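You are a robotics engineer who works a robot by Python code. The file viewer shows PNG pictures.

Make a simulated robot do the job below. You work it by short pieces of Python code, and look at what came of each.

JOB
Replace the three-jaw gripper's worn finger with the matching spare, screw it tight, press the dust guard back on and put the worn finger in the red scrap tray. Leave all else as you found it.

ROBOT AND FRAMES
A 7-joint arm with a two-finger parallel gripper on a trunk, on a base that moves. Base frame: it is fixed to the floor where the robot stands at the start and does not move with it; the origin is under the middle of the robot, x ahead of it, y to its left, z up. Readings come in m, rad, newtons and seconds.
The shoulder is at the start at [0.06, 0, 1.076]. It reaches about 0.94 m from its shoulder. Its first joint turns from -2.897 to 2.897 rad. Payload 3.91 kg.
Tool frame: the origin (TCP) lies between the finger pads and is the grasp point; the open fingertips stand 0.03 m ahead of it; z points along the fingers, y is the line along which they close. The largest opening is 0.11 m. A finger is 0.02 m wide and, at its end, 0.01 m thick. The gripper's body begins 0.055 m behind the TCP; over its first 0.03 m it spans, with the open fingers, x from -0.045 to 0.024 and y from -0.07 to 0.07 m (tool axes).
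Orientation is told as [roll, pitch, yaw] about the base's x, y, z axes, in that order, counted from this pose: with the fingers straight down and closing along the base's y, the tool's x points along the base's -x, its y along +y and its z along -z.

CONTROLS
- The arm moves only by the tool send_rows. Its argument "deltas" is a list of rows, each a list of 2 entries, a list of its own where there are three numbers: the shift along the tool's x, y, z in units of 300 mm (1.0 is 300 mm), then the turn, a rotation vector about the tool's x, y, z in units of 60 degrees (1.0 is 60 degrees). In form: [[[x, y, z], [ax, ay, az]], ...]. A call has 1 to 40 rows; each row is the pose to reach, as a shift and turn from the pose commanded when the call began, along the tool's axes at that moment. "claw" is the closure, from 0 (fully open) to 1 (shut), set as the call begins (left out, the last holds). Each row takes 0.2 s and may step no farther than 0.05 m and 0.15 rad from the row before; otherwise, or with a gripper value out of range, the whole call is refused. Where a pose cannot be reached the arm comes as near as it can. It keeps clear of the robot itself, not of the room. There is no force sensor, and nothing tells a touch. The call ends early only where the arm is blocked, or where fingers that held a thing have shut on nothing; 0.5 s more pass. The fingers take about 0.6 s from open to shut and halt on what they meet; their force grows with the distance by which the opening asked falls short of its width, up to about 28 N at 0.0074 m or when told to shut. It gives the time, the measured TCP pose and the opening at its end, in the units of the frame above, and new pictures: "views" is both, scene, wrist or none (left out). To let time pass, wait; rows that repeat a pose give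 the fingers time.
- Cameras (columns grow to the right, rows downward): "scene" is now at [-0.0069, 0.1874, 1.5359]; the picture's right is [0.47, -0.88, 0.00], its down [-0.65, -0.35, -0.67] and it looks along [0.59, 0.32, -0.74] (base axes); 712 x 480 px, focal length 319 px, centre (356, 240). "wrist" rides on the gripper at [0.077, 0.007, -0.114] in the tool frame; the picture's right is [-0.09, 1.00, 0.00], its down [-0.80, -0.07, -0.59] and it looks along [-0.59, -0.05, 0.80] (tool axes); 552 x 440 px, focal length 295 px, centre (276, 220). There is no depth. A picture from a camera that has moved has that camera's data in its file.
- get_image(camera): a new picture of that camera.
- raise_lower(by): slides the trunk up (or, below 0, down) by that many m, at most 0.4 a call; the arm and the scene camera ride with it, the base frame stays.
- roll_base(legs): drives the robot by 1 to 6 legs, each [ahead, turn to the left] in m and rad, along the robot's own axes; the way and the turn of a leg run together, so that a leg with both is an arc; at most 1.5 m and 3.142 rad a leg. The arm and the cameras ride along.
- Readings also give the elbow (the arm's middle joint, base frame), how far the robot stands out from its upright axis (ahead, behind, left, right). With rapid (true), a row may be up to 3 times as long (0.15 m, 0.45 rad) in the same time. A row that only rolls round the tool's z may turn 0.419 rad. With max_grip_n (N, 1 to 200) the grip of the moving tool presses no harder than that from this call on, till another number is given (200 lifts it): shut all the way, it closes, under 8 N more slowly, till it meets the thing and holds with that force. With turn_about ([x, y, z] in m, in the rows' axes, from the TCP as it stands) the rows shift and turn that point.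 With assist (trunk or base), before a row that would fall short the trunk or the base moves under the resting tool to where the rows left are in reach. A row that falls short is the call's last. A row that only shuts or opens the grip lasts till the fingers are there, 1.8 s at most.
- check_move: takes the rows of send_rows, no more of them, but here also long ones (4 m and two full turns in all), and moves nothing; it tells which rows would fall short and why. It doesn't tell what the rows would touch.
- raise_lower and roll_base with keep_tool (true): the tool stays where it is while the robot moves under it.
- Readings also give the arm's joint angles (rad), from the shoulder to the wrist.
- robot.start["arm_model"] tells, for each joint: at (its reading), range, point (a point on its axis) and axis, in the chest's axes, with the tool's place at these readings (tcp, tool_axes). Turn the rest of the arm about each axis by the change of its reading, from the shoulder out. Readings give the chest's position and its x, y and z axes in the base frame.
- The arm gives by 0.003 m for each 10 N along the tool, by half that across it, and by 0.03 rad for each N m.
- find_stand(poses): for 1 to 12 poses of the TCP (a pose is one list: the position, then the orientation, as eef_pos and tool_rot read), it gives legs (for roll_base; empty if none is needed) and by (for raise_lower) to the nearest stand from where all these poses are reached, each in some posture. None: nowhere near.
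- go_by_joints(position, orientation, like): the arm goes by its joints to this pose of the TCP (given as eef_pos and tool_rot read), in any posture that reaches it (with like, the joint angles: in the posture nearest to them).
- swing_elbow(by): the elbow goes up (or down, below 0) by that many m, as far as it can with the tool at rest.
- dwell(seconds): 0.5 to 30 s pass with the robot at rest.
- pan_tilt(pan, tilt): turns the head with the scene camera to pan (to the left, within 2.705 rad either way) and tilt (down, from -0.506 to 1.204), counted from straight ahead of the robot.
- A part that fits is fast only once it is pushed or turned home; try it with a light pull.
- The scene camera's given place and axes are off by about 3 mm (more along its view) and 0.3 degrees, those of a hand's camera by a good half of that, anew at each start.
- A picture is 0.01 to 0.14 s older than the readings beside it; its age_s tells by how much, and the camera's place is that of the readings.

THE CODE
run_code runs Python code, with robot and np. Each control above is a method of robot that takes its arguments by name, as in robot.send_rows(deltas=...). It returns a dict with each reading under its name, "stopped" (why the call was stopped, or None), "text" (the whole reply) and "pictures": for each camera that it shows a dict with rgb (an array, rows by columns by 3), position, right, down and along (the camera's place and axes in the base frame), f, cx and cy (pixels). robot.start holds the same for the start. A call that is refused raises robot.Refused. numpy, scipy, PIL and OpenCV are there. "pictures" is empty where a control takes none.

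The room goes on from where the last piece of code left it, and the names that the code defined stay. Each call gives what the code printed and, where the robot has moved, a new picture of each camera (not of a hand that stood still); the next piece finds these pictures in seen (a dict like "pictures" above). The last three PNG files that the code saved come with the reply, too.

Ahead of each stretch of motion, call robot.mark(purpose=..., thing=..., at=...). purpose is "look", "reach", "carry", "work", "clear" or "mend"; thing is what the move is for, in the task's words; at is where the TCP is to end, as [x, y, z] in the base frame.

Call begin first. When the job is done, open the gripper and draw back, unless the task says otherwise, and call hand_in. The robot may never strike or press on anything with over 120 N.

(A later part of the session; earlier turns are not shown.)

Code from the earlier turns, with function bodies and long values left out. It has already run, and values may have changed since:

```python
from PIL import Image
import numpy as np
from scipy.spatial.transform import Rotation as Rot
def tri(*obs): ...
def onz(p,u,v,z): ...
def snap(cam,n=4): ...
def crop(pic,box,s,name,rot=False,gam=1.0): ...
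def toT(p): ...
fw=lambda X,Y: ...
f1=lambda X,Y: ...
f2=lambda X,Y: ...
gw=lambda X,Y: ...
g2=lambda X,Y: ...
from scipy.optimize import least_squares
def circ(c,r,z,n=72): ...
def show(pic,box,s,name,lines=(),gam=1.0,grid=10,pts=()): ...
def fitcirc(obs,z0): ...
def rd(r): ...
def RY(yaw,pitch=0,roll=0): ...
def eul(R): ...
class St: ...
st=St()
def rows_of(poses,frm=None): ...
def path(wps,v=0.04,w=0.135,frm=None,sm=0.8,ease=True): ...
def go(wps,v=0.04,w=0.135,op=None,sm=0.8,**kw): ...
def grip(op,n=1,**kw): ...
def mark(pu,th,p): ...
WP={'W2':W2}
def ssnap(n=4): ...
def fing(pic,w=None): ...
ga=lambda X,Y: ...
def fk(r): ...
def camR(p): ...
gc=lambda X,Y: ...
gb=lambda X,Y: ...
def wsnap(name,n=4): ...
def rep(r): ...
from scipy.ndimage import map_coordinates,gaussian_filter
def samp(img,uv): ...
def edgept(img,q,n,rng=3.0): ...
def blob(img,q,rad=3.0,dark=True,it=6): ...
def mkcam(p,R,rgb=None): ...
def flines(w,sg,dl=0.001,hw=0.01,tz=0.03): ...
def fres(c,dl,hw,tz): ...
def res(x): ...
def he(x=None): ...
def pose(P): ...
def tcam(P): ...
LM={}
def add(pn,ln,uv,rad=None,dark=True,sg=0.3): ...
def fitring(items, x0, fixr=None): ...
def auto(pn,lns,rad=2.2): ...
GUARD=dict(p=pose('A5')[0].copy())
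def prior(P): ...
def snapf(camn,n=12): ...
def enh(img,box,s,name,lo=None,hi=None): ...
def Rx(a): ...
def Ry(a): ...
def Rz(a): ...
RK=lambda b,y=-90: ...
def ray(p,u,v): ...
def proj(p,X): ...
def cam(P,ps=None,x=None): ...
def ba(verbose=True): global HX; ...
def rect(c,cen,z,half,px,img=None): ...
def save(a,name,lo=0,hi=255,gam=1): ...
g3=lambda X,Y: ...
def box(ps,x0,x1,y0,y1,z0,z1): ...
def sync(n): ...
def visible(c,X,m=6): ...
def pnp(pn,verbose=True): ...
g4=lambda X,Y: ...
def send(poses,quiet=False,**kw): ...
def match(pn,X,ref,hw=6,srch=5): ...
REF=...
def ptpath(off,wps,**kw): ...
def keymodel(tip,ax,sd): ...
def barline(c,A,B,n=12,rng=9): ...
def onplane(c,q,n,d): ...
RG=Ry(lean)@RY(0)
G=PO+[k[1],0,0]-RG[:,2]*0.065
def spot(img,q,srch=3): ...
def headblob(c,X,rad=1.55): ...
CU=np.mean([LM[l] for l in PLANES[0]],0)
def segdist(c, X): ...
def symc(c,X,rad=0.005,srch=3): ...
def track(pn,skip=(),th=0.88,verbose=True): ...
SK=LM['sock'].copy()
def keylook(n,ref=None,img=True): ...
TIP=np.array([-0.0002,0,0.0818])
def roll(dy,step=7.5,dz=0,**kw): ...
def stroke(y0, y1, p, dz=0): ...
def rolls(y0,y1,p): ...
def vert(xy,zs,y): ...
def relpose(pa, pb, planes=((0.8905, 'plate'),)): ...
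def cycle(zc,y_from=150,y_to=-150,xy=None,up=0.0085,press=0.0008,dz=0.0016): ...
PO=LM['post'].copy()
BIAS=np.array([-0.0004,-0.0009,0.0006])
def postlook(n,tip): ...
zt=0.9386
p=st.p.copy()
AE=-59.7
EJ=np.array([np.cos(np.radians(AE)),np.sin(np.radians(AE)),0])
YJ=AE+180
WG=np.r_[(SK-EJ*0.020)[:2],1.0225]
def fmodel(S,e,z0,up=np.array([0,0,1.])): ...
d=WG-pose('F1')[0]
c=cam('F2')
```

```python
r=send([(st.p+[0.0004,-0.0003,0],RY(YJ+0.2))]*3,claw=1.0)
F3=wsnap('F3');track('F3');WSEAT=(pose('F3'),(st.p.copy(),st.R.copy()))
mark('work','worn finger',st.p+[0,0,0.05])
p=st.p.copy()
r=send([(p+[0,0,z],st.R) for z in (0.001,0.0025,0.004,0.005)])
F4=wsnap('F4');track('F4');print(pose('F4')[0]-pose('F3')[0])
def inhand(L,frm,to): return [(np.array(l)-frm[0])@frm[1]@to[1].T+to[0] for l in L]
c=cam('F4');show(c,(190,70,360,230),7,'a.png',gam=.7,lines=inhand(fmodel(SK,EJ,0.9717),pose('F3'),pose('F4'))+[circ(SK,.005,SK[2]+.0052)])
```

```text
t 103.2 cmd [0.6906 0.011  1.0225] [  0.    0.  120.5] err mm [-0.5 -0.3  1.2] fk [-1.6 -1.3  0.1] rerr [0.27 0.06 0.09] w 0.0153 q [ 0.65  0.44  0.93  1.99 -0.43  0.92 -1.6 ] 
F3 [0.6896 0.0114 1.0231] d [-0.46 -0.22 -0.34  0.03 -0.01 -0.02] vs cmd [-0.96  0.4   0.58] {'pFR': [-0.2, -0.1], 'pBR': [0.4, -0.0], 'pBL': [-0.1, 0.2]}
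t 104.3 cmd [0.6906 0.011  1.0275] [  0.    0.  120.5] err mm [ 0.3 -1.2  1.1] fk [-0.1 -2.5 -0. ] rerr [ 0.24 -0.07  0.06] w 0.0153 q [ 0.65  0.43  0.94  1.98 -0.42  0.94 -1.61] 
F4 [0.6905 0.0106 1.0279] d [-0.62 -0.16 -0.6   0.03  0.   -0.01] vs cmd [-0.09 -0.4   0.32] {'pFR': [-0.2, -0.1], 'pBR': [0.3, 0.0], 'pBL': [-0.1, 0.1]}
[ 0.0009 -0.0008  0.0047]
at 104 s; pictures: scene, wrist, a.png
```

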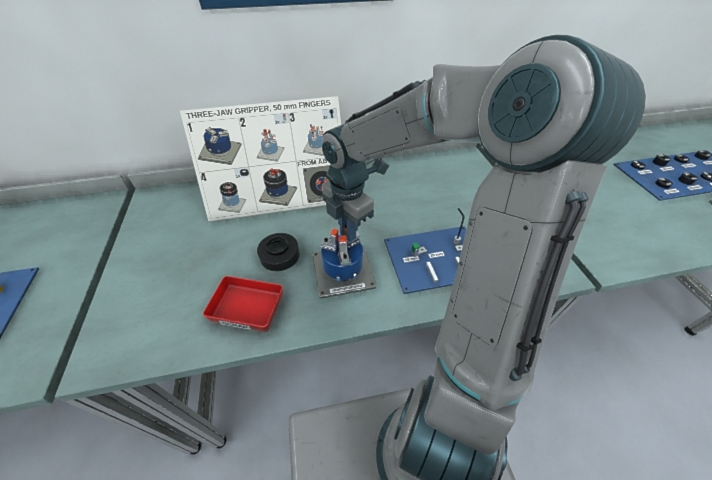

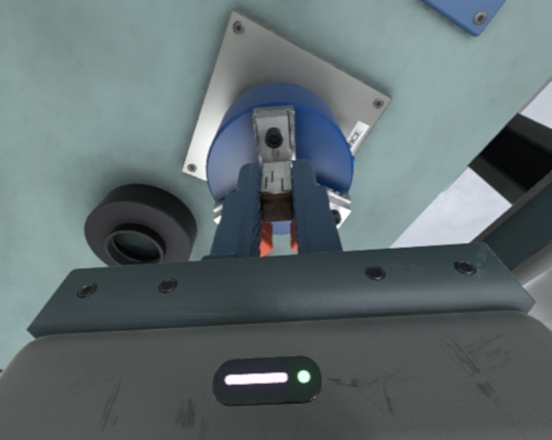

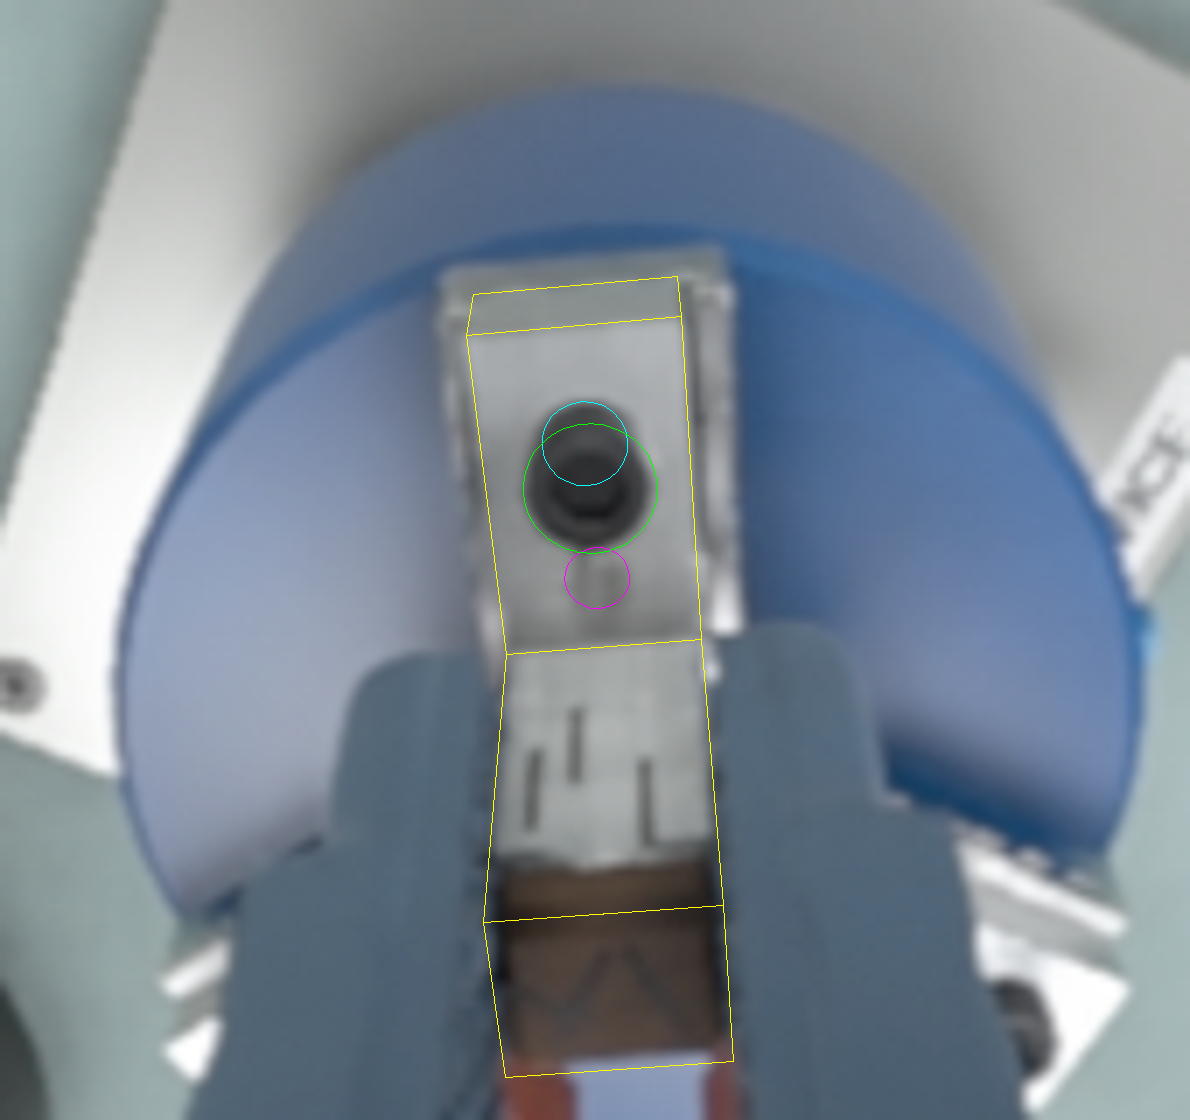

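```python
r=send([(p+[0,0,z],st.R) for z in (0.0065,0.009,0.013,0.018,0.022)])
F5=wsnap('F5');track('F5');print(pose('F5')[0]-pose('F3')[0])
WM=fmodel(SK,EJ,0.9717)+[circ(SK,.005,SK[2])]
c=cam('F5');show(c,(190,70,360,230),7,'a.png',gam=.7,lines=inhand(WM,pose('F3'),pose('F5')))
S7=ssnap(8);show(S7,(310,195,385,275),12,'b.png',gam=.7)
```

```text
t 105.6 cmd [0.6906 0.011  1.0445] [  0.    0.  120.5] err mm [ 0.8 -2.3  0.4] fk [-0.2 -2.2  0.2] rerr [ 0.15 -0.09  0.14] w 0.0153 q [ 0.67  0.4   0.96  1.96 -0.39  0.97 -1.64] 
F5 [0.6903 0.0103 1.0447] d [-0.3   0.05 -0.36  0.03 -0.   -0.05] vs cmd [-0.21 -0.62  0.12] {'pFR': [-0.2, -0.1], 'pBR': [0.3, -0.0], 'pBL': [-0.1, 0.1]}
[ 0.0007 -0.001   0.0215]
at 106 s; pictures: scene, wrist, a.png, b.png
```

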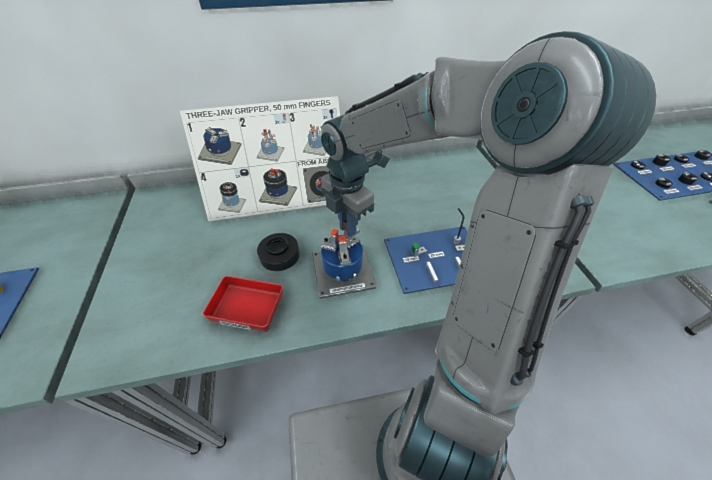

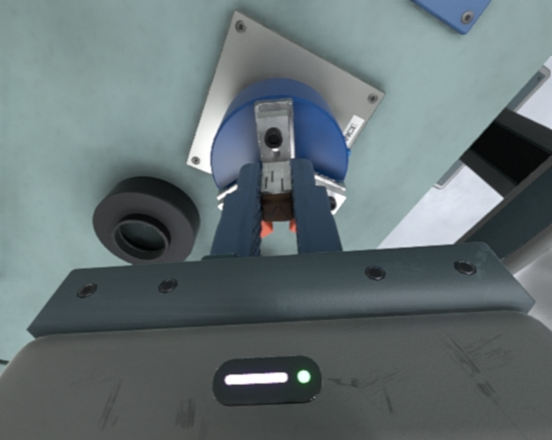

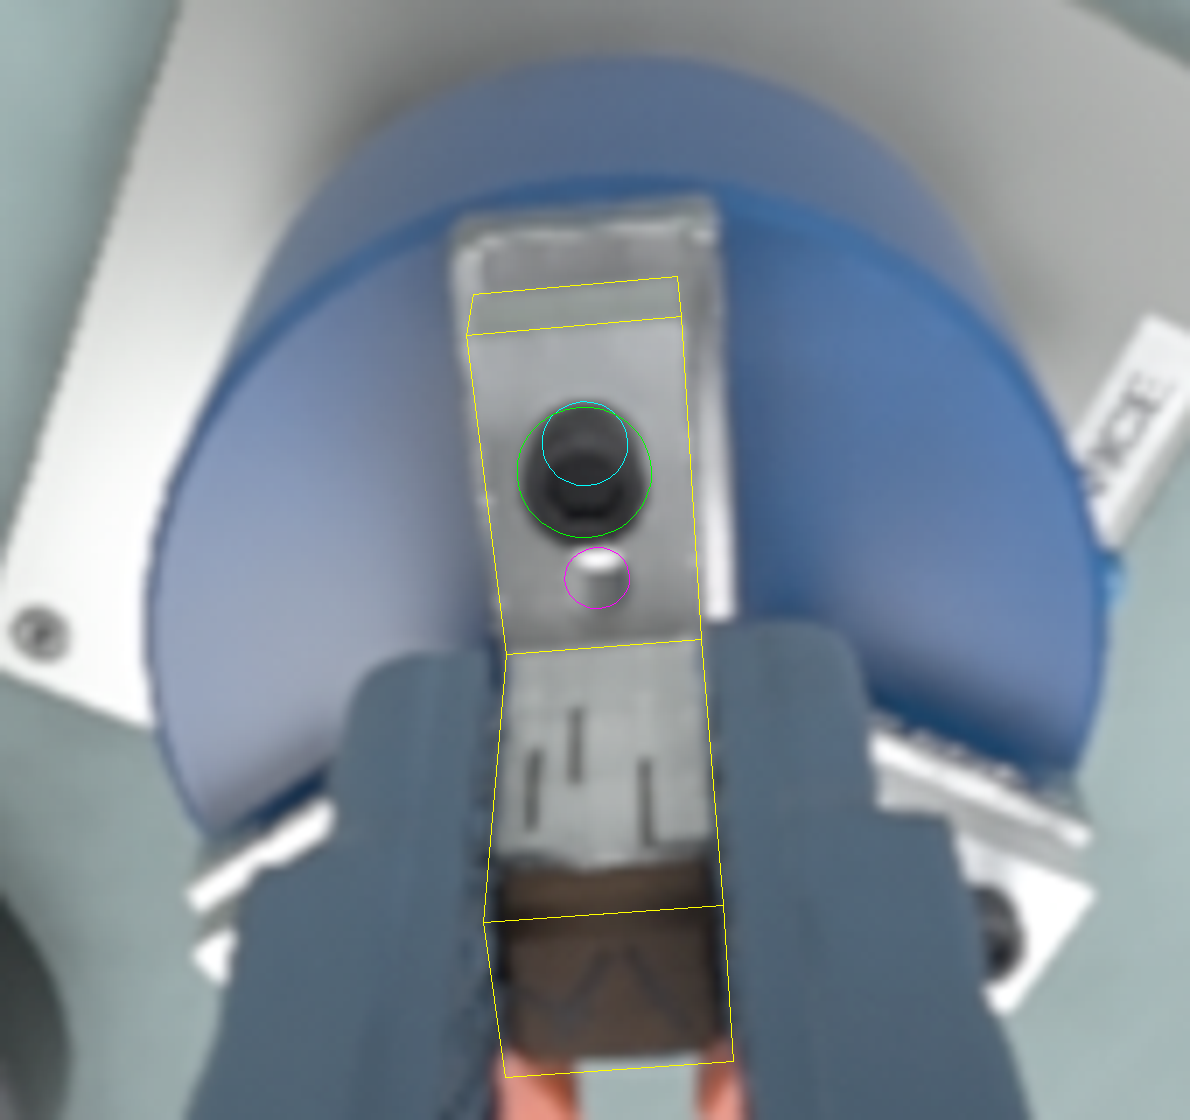

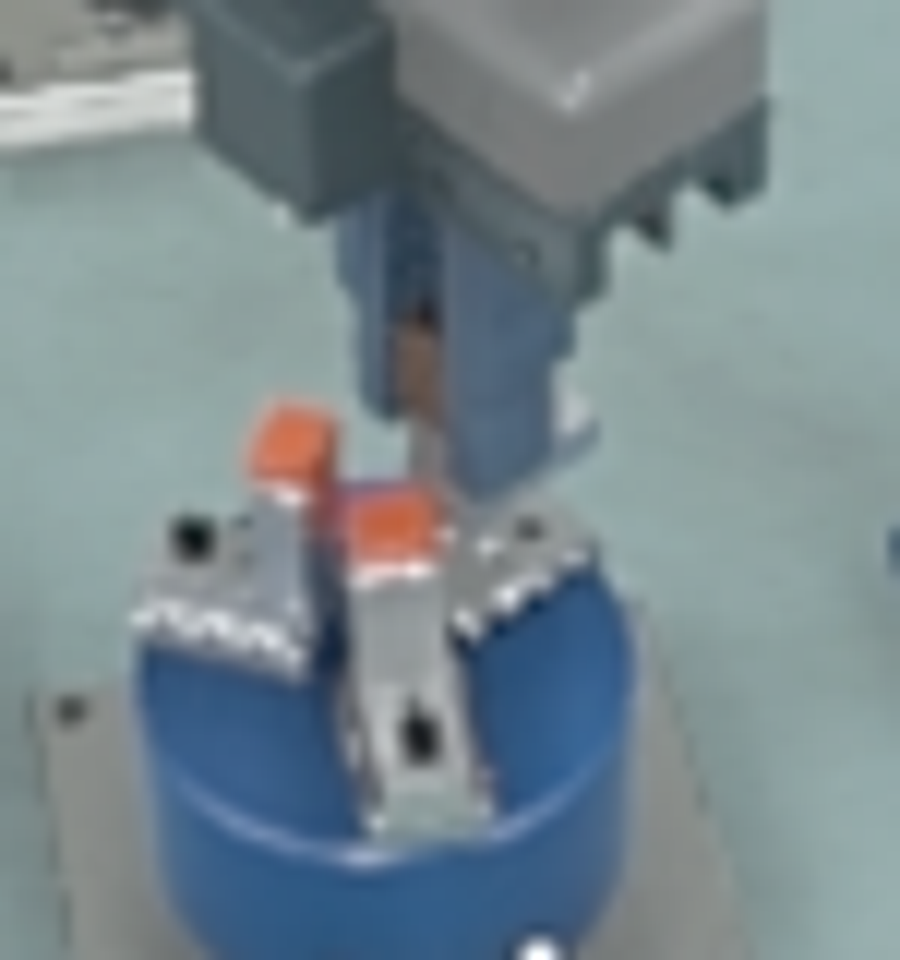

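```python
WS=np.array([0.62,-0.132,0.9400])
mark('carry','worn finger',WS)
r=go([(st.p+EJ*0.025+[0,0,0.004],st.R,0.02),([0.665,-0.065,1.04],st.R,0.03)])
F6=wsnap('F6');track('F6')
r=go([([*WS[:2],1.01],st.R,0.035),(WS+[0,0,0.012]-BIAS,st.R,0.025),(WS+[0,0,0.0]-BIAS,st.R,0.004)])
F7=wsnap('F7');track('F7');print(pose('F7')[0]-WS)
c=cam('F7');show(c,(190,70,360,230),6,'a.png',gam=.7,lines=inhand(WM,pose('F3'),pose('F7')))
c=cam('F6');q=proj(c,SK).astype(int);show(c,(q[0]-60,q[1]-45,q[0]+50,q[1]+55),10,'b.png',gam=.9,lines=[circ(SK,.003,.9717),circ(SK-EJ*.011,.0025,.9717)])
```

```text
t 107.0 cmd [ 0.665 -0.065  1.04 ] [  0.    0.  120.5] err mm [-0.3 -0.   1.8] fk [-0.8 -0.8  1.9] rerr [ 0.18 -0.07  0.17] w 0.0153 q [ 0.92  0.34  1.    2.06 -0.35  0.93 -1.84] 
F6 [ 0.6644 -0.0648  1.0412] d [-0.65 -0.35  0.32 -0.01  0.01  0.11] vs cmd [-0.63  0.16  1.21] {'pBR': [-0.0, 0.2], 'mFL': [0.1, -0.2]}
t 109.2 cmd [ 0.6204 -0.1311  0.9394] [  0.    0.  120.5] err mm [ 0.2 -0.3  2. ] fk [-0.4 -0.6  1.6] rerr [0.24 0.05 0.02] w 0.0153 q [ 0.95  0.45  0.81  2.26 -0.55  0.64 -1.85] 
F7 [ 0.6202 -0.132   0.9415] d [-0.65 -1.33  0.37 -0.01 -0.01  0.05] vs cmd [-0.22 -0.85  2.09] {'pBR': [0.2, 0.3], 'mBL': [-0.1, -0.2]}
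[0.0002 0.     0.0015]
at 109 s; pictures: scene, wrist, a.png, b.png
```

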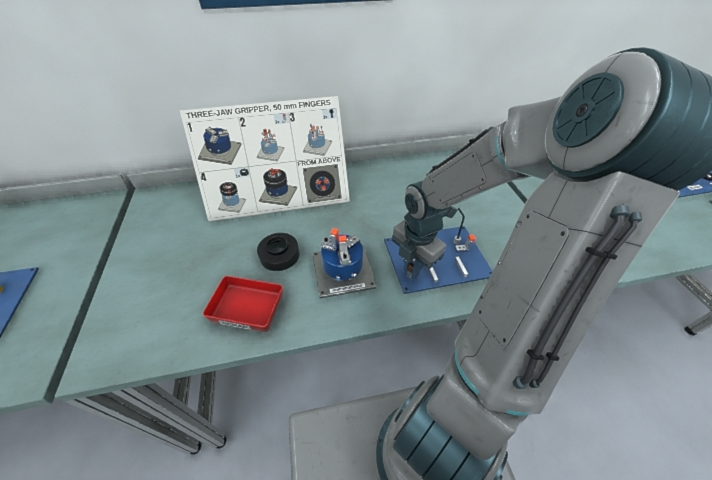

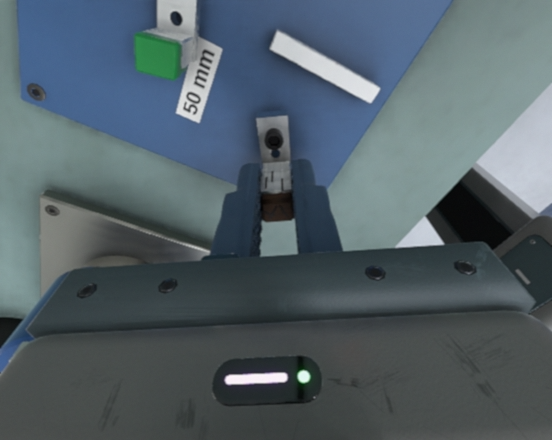

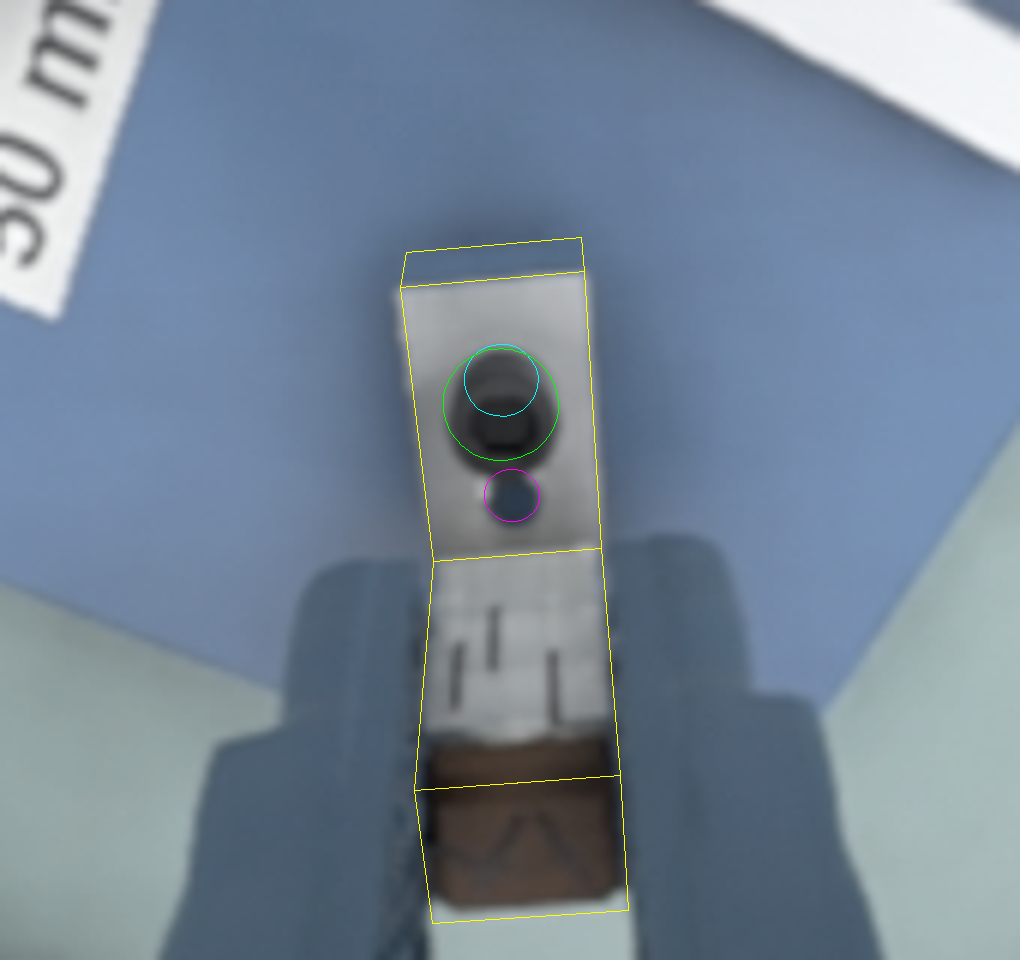

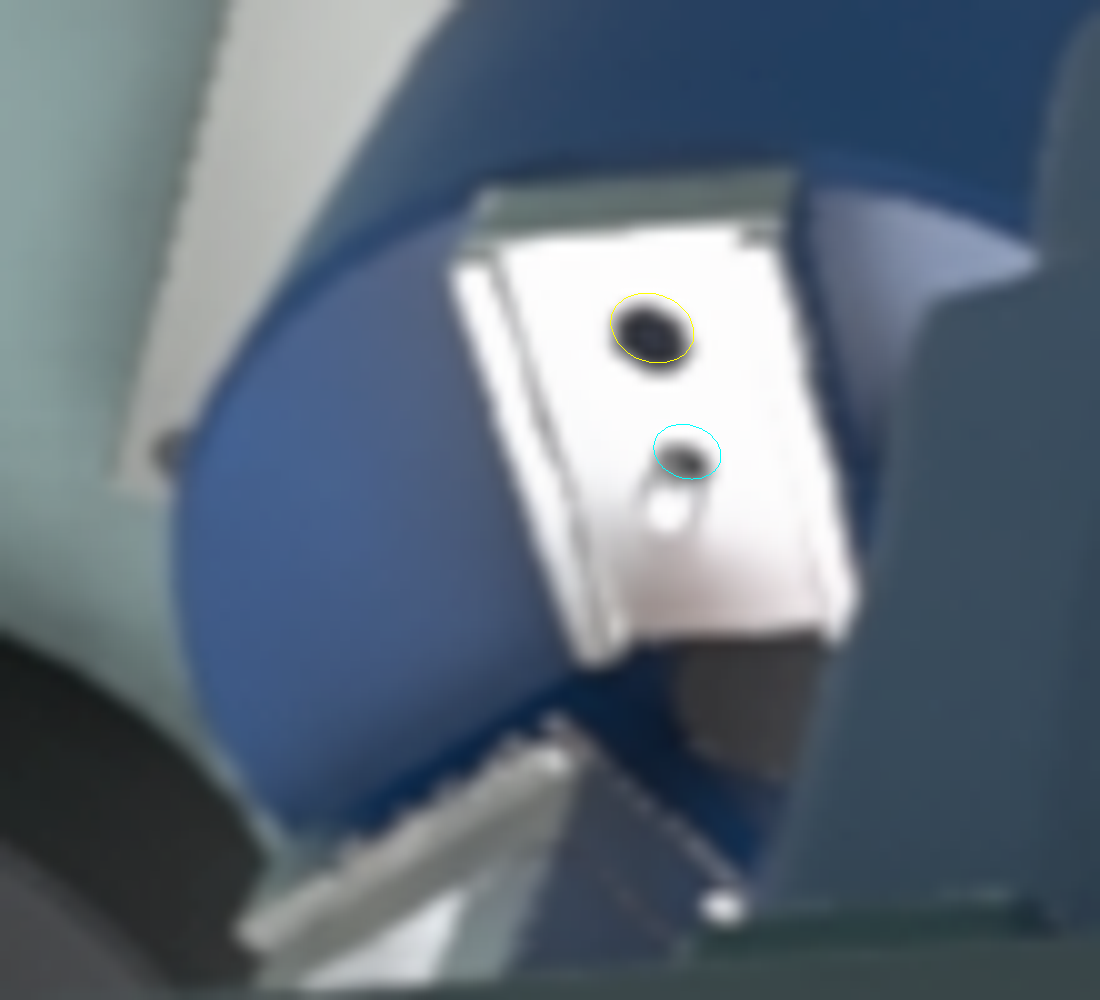

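```python
r=send([(st.p-[0,0,0.001],st.R),(st.p-[0,0,0.0022],st.R)])
F8=wsnap('F8');track('F8');print(relpose('F7','F8'))
ims=[]
for n in ('F3','F4','F5','F7','F8'):
    ims.append(enh(WP[n]['rgb'],(258,110,290,165),9,None,lo=0,hi=130))
Image.fromarray(np.hstack(ims)).save('a.png')
```

```text
t 109.9 cmd [ 0.6204 -0.1311  0.9372] [  0.    0.  120.5] err mm [ 0.3 -1.   2.8] fk [-0.  -1.1  2.4] rerr [ 0.17 -0.03  0.1 ] w 0.0153 q [ 0.94  0.45  0.8   2.26 -0.55  0.64 -1.84] 
F8 [ 0.6203 -0.1322  0.9398] d [-0.81 -0.93  0.55  0.   -0.01  0.06] vs cmd [-0.13 -1.12  2.58] {'pBR': [0.2, 0.4], 'mBL': [-0.1, -0.2]}
Traceback (most recent call last):
  File "code53", line 3, in <module>
    F8=wsnap('F8');track('F8');print(relpose('F7','F8'))
                                     ~~~~~~~^^^^^^^^^^^
  File "code43", line 14, in relpose
    X=np.r_[X,Y];Ia=S(ga,proj(ca,X));p0,R_=prior(WP[pb]);pa_,Ra_=pose(pa);pp,Rp=prior(WP[pa])
      ~~~~~^^^^^
ValueError: all the input arrays must have same number of dimensions, but the array at index 0 has 2 dimension(s) and the array at index 1 has 1 dimension(s)
at 110 s; pictures: scene, wrist
```

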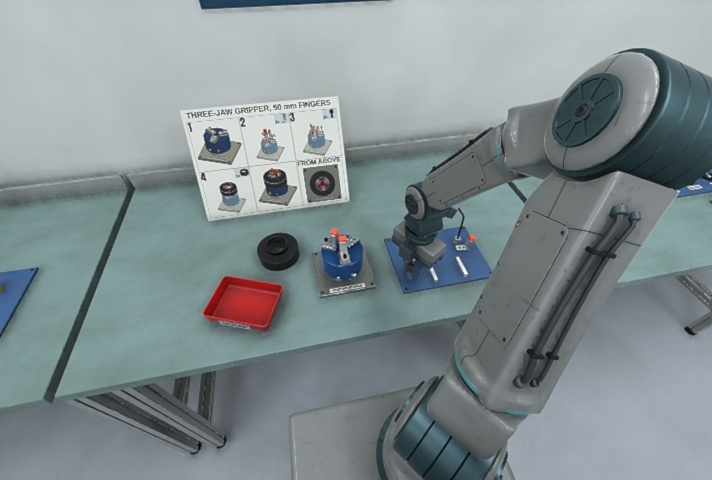

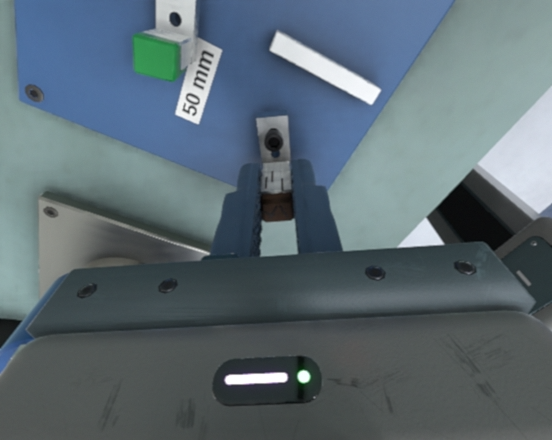

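```python
def relpose(pa,pb,off=None,excl=None):
    off=TIP if off is None else off
    ca=cam(pa)
    def grid(u0,u1,v0,v1,z,s=0.0015):
        U,V=np.meshgrid(np.arange(u0,u1,s),np.arange(v0,v1,s));return np.c_[U.ravel(),V.ravel(),np.full(U.size,z)]
    X=np.r_[grid(0.606,0.756,-0.048,0.102,0.8905),grid(0.58,0.765,-0.345,-0.10,0.8886)]
    ga=gaussian_filter(ca['rgb'].astype(float).mean(2),.7);gb=gaussian_filter(WP[pb]['rgb'].astype(float).mean(2),.7)
    gy,gx=np.gradient(ga);gm=np.hypot(gx,gy);S=lambda g,q:map_coordinates(g,[q[:,1]-.5,q[:,0]-.5],order=1,mode='nearest')
    X=X[S(gm,proj(ca,X))>6]
    Y=np.concatenate([circ(CU,rr,0.964,150) for rr in (0.048,0.049,0.050,0.051)]+[circ(GUARD['p'],rr,0.913,100) for rr in (0.0515,0.053)])
    def ok(x):
        q=proj(ca,x);return visible(ca,x,10) and not segdist(ca,x) and not(250<q[0]<300 and q[1]>105)
    X=np.array([x for x in np.r_[X,Y] if ok(x)]);Ia=S(ga,proj(ca,X));p0,R_=prior(WP[pb]);pa_,Ra_=pose(pa)
    f=lambda x:(p0+x[:3]*1e-3,Rot.from_rotvec(np.radians(x[3:6])).as_matrix()@R_)
    s=least_squares(lambda x:np.r_[(S(gb,proj(cam(pb,f(x)),X))*(1+x[6])+x[7]-Ia)/8,x[:6]/[.8,.8,.8,.12,.12,.12]],np.zeros(8),loss='soft_l1',x_scale=[1,1,1,.1,.1,.1,.1,10])
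    p,R=f(s.x);WP[pb]['dense']=(p,R);return (p+R@off)-(pa_+Ra_@off),np.std(s.fun)*8,len(X)
print(relpose('F7','F8',np.array([0,0,.05])))
ims=[enh(WP[n]['rgb'],(258,110,290,165),9,None,lo=0,hi=130) for n in ('F3','F4','F5','F7','F8')]
Image.fromarray(np.hstack(ims)).save('a.png')
```

```text
(array([ 0.0001, -0.0002, -0.0017]), np.float64(4.444785766915836), 862)
at 110 s; pictures: a.png
```

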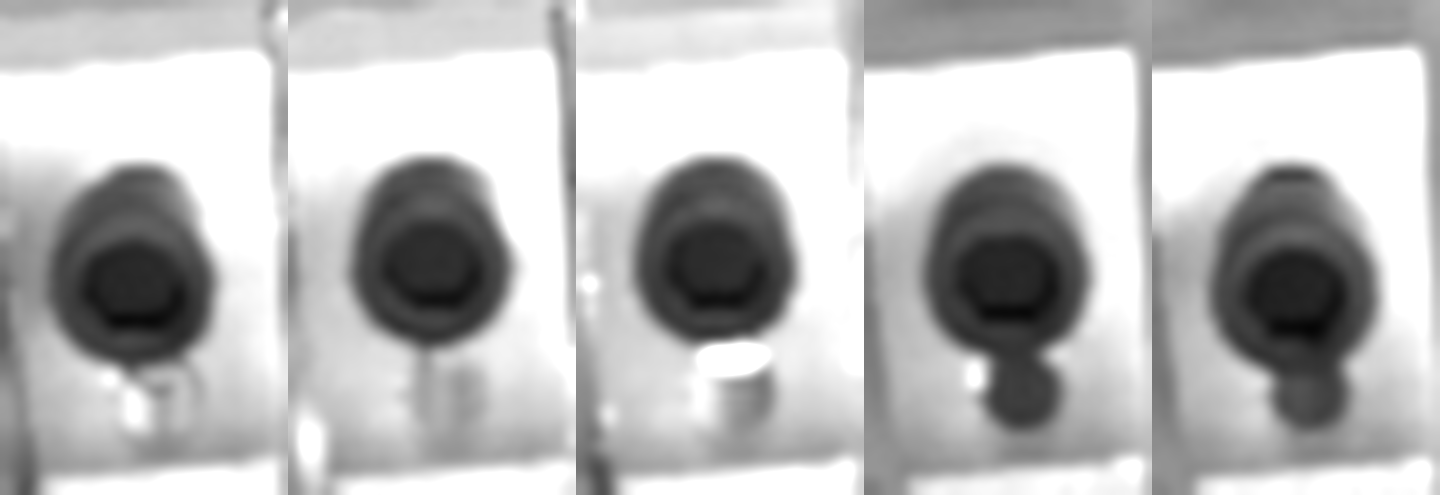

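```python
WPARK=pose('F8')
p=st.p.copy()
mark('clear','worn finger',p+[0,0,0.05])
r=send([(p+[0,0,0.0015],st.R),(p+[0,0,0.002],st.R)]+path([(p+[0,0,0.05],st.R)],v=0.022),claw=1-0.027/0.11)
F9=wsnap('F9');track('F9')
AS=84.4;ES=np.array([np.cos(np.radians(AS)),np.sin(np.radians(AS)),0]);YS=AS-180
OH=LM['oh1'].copy();SG=np.r_[(OH-0.0206*ES)[:2],0.9398]
mark('reach','spare finger',SG)
ps=path([([0.632,-0.17,1.04],RY(70)),([0.652,-0.24,1.05],RY(-15)),([*SG[:2],1.035],RY(YS)),(SG+[0,0,0.085]-BIAS,RY(YS),0.02)],w=0.147)
r=send(ps,claw=1-0.024/0.11)
G1=wsnap('G1');track('G1',skip=('post',));print(pose('G1')[0]-SG)
c=cam('G1');show(c,(200,20,380,190),6,'a.png',gam=.7,lines=fmodel(OH,ES,0.8883))
c=cam('F9');show(c,(190,40,360,200),5,'b.png',gam=.7,lines=inhand(WM,pose('F3'),pose('F8')))
```

```text
t 111.5 cmd [ 0.6204 -0.1311  0.9872] [  0.    0.  120.5] err mm [ 0.5 -0.1  1.2] fk [ 0.1 -0.8  1.7] rerr [ 0.17 -0.12  0.08] w 0.0273 q [ 1.06  0.35  0.92  2.22 -0.4   0.75 -1.97] 
F9 [ 0.62   -0.1315  0.9885] d [-0.27 -0.94  0.4  -0.01 -0.01  0.03] vs cmd [-0.37 -0.45  1.31] {'pBR': [0.2, 0.3], 'mBL': [-0.1, -0.3]}
t 117.6 cmd [ 0.6771 -0.3073  1.0242] [  0.    0.  -95.6] err mm [0.4 0.  1. ] fk [-0.6  0.7  1.2] rerr [-0.07 -0.16 -0.23] w 0.0239 q [ 0.66  0.44  0.13  1.77 -0.06  0.94  1.15] 
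G1 [ 0.6764 -0.307   1.0252] d [-0.55 -0.17  0.16 -0.01  0.02 -0.01] vs cmd [-0.76  0.31  0.96] {'l3': [0.0, -0.0], 'l4': [0.1, -0.1], 'oh1': [0.0, 0.2], 'oh2': [-0.3, 0.0]}
[-0.0004  0.0012  0.0854]
at 118 s; pictures: scene, wrist, a.png, b.png
```

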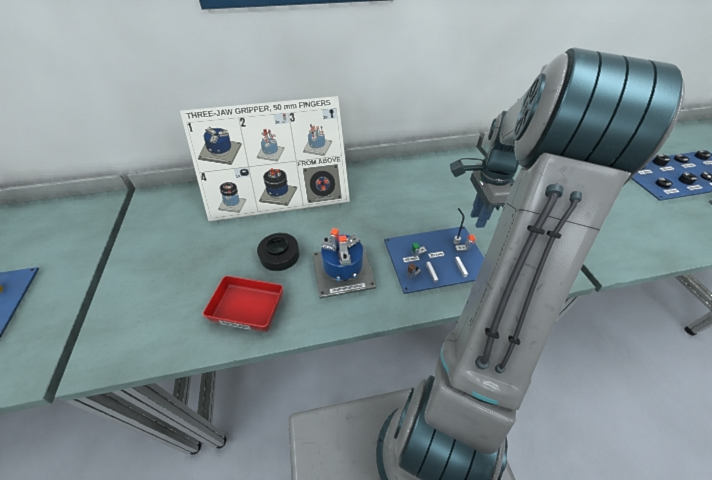

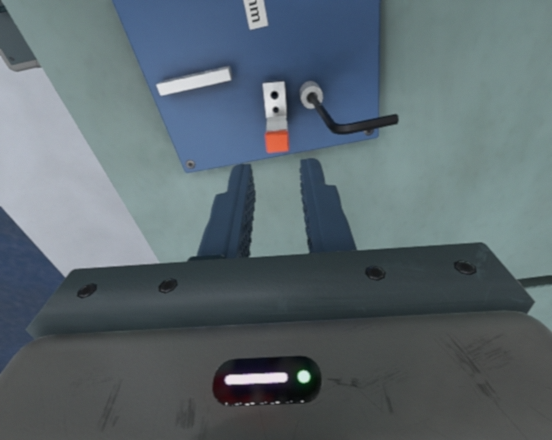

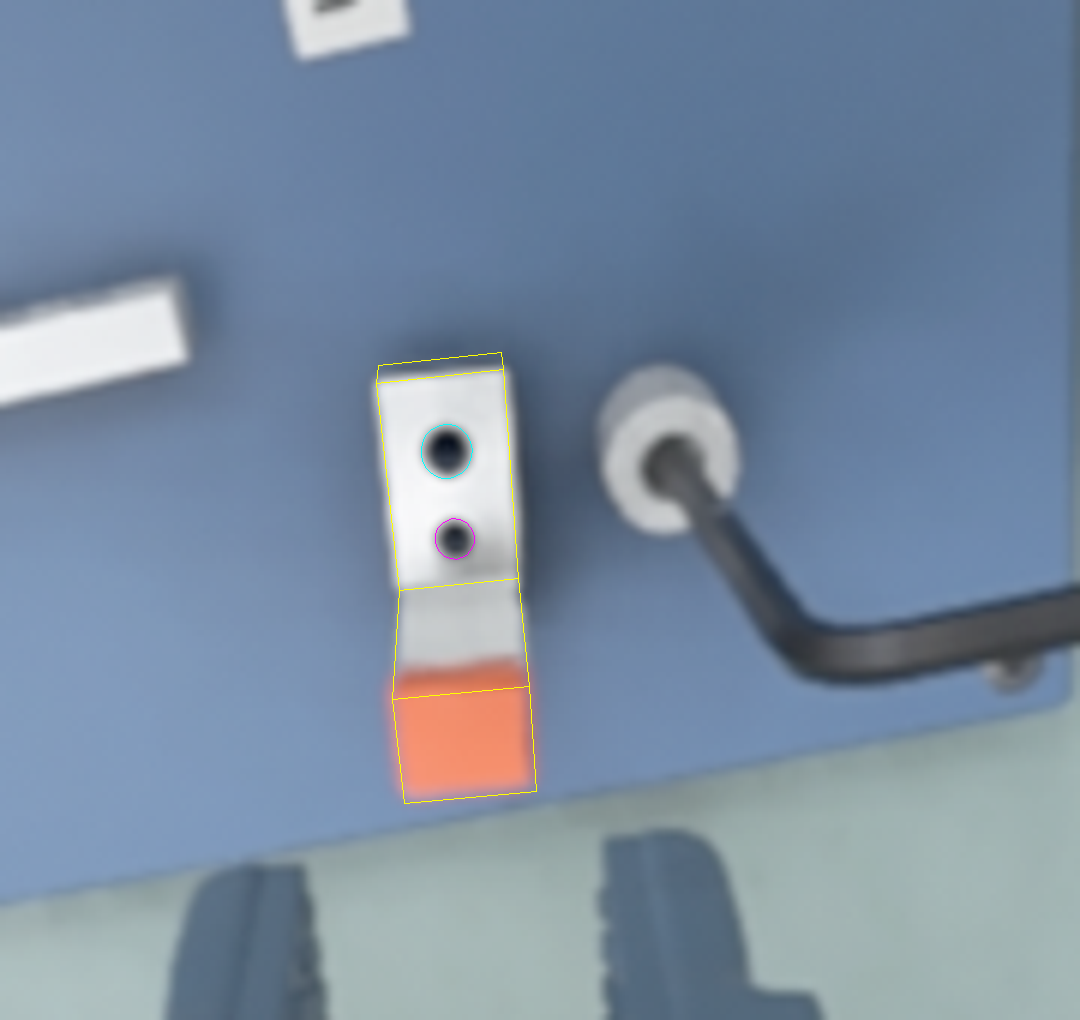

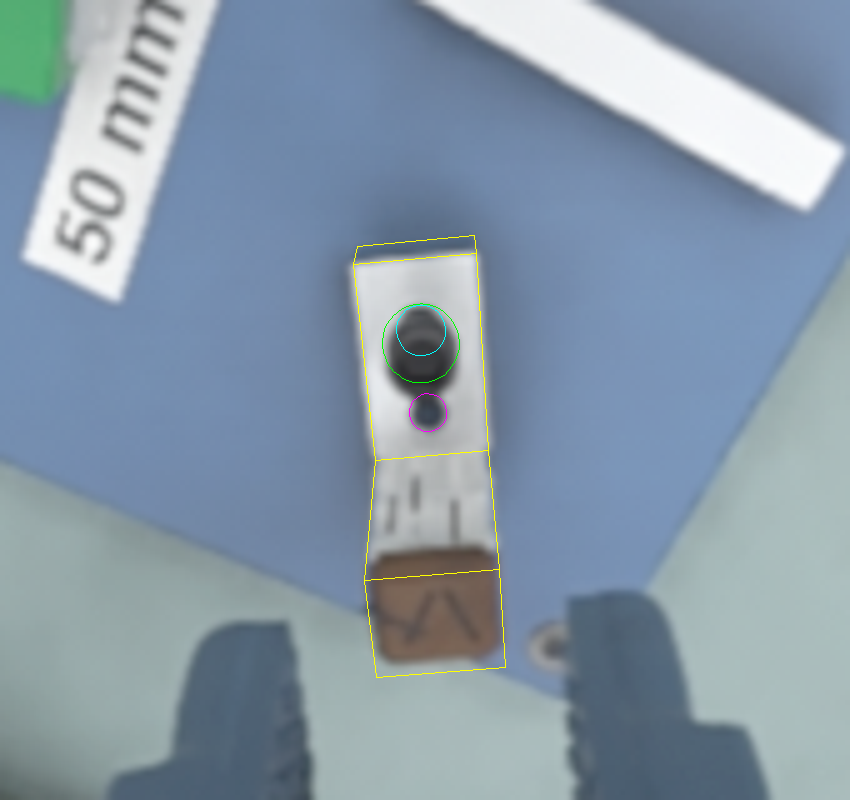

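```python
d=SG-pose('G1')[0]
r=go([(st.p+d+[0,0,0.03],st.R,0.028),(st.p+d,st.R,0.015)])
G2=wsnap('G2');track('G2',skip=('post',));print(pose('G2')[0]-SG,eul(pose('G2')[1]))
c=cam('G2');show(c,(190,70,400,260),6,'a.png',gam=.7,lines=fmodel(OH,ES,0.8883))
```

```text
t 119.0 cmd [ 0.6775 -0.3085  0.9388] [  0.    0.  -95.6] err mm [-0.6 -0.1  1.1] fk [-0.2  0.9  2.6] rerr [-0.13 -0.21 -0.06] w 0.0239 q [ 0.67  0.56  0.13  1.83 -0.1   0.74  1.18] 
G2 [ 0.6764 -0.3082  0.9392] d [-0.07 -0.26 -1.28  0.04  0.08  0.02] vs cmd [-1.1   0.26  0.33] {'l3': [0.3, -0.1], 'l4': [-0.1, -0.1], 'oh1': [0.0, 0.6], 'oh2': [0.1, 0.5], 'mBR': [-0.2, -0.4]}
[-0.0003 -0.0001 -0.0006] [  0.0783   0.0013 -95.7585]
at 119 s; pictures: scene, wrist, a.png
```

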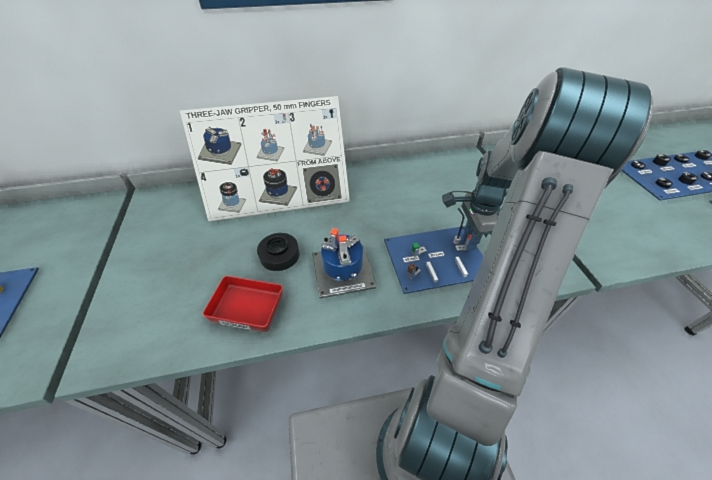

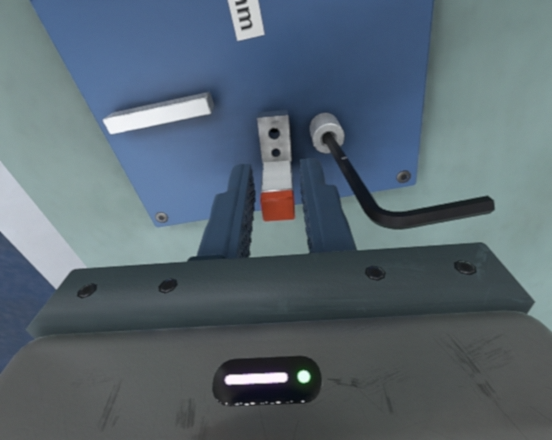

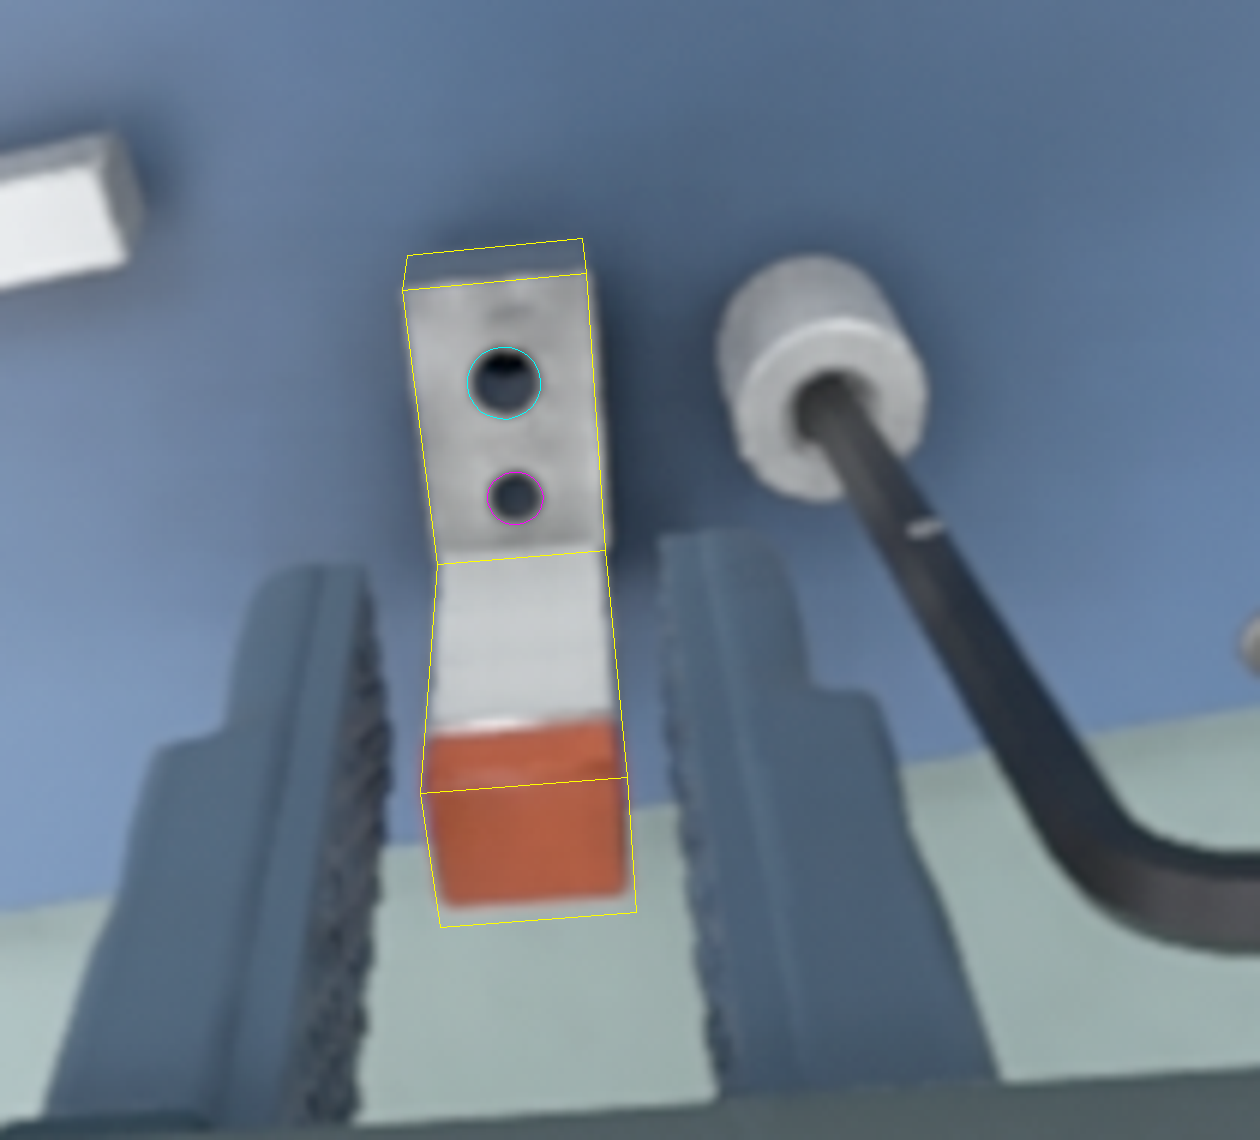

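```python
r=send([(st.p+[0.0003,0,0],st.R)]*3,claw=1.0)
G3=wsnap('G3');track('G3',skip=('post','oh1','oh2'))
for l in ('oh1','oh2'): REF.pop(l,None)
SEAT=WSEAT[0][0].copy()
if 0.014<r['gripper_width']<0.017:
    mark('carry','spare finger',SEAT)
    p=st.p.copy()
    ps=path([(p+[0,0,0.015],st.R,0.015),(p+[-0.008,0,0.105],st.R,0.035),([0.675,-0.22,1.09],RY(-30)),([*(SEAT+EJ*.012)[:2],1.09],RY(YJ-4)),(SEAT+[0,0,0.045]+[0.0005,0,0],RY(YJ),0.02),(SEAT+[0,0,0.015]+[0.0005,0,0],RY(YJ),0.014)],w=0.147)
    print(len(ps));r=send(ps)
    G4=wsnap('G4');track('G4')
    FT=np.array([0.0096,0,0.051])
    def foot(n): p,R=pose(n);return p+R@FT
    print(foot('G4')-foot('F3'),eul(pose('G4')[1]),eul(pose('F3')[1]),relpose('F3','G4',FT))
    c=cam('G4');show(c,(190,70,360,230),6,'a.png',gam=.7,lines=inhand(WM[:3],pose('F3'),pose('G4')))
    Image.fromarray(np.hstack([enh(WP[n]['rgb'],(250,105,302,230),8,None,lo=0,hi=200) for n in ('F8','G3','G4')])).save('b.png')
```

```text
t 119.9 cmd [ 0.6778 -0.3085  0.9388] [  0.    0.  -95.6] err mm [-1.  -0.2  1.1] fk [-0.8  1.1  1.6] rerr [-0.06 -0.12 -0.06] w 0.0154 q [ 0.67  0.57  0.13  1.83 -0.1   0.74  1.18] 
G3 [ 0.6763 -0.3082  0.9388] d [-0.1  -0.23 -1.55  0.01  0.03  0.01] vs cmd [-1.51  0.24 -0.08] {'l3': [0.2, 0.1], 'l4': [-0.1, 0.1], 'mBR': [-0.1, -0.1]}
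34
t 127.1 cmd [0.6901 0.0114 1.0381] [  0.    0.  120.3] err mm [-0.1 -0.8 -0.4] fk [ 0.2 -0.8  0.3] rerr [-0.08  0.2  -0.2 ] w 0.0154 q [ 0.65  0.41  0.94  1.97 -0.41  0.96 -1.61] 
G4 [0.6906 0.0113 1.0378] d [ 0.18  0.15 -0.23  0.05 -0.04 -0.03] vs cmd [ 0.5  -0.04 -0.31] {'pFR': [-0.2, -0.1], 'pBR': [0.3, 0.0], 'pBL': [-0.2, 0.1]}
[ 0.0008 -0.0003  0.0147] [  0.1351  -0.0363 120.0925] [ -0.1117  -0.2241 120.6323] (array([ 0.001 , -0.0002,  0.0146]), np.float64(7.733004463395804), 1212)
at 127 s; pictures: scene, wrist, a.png, b.png
```

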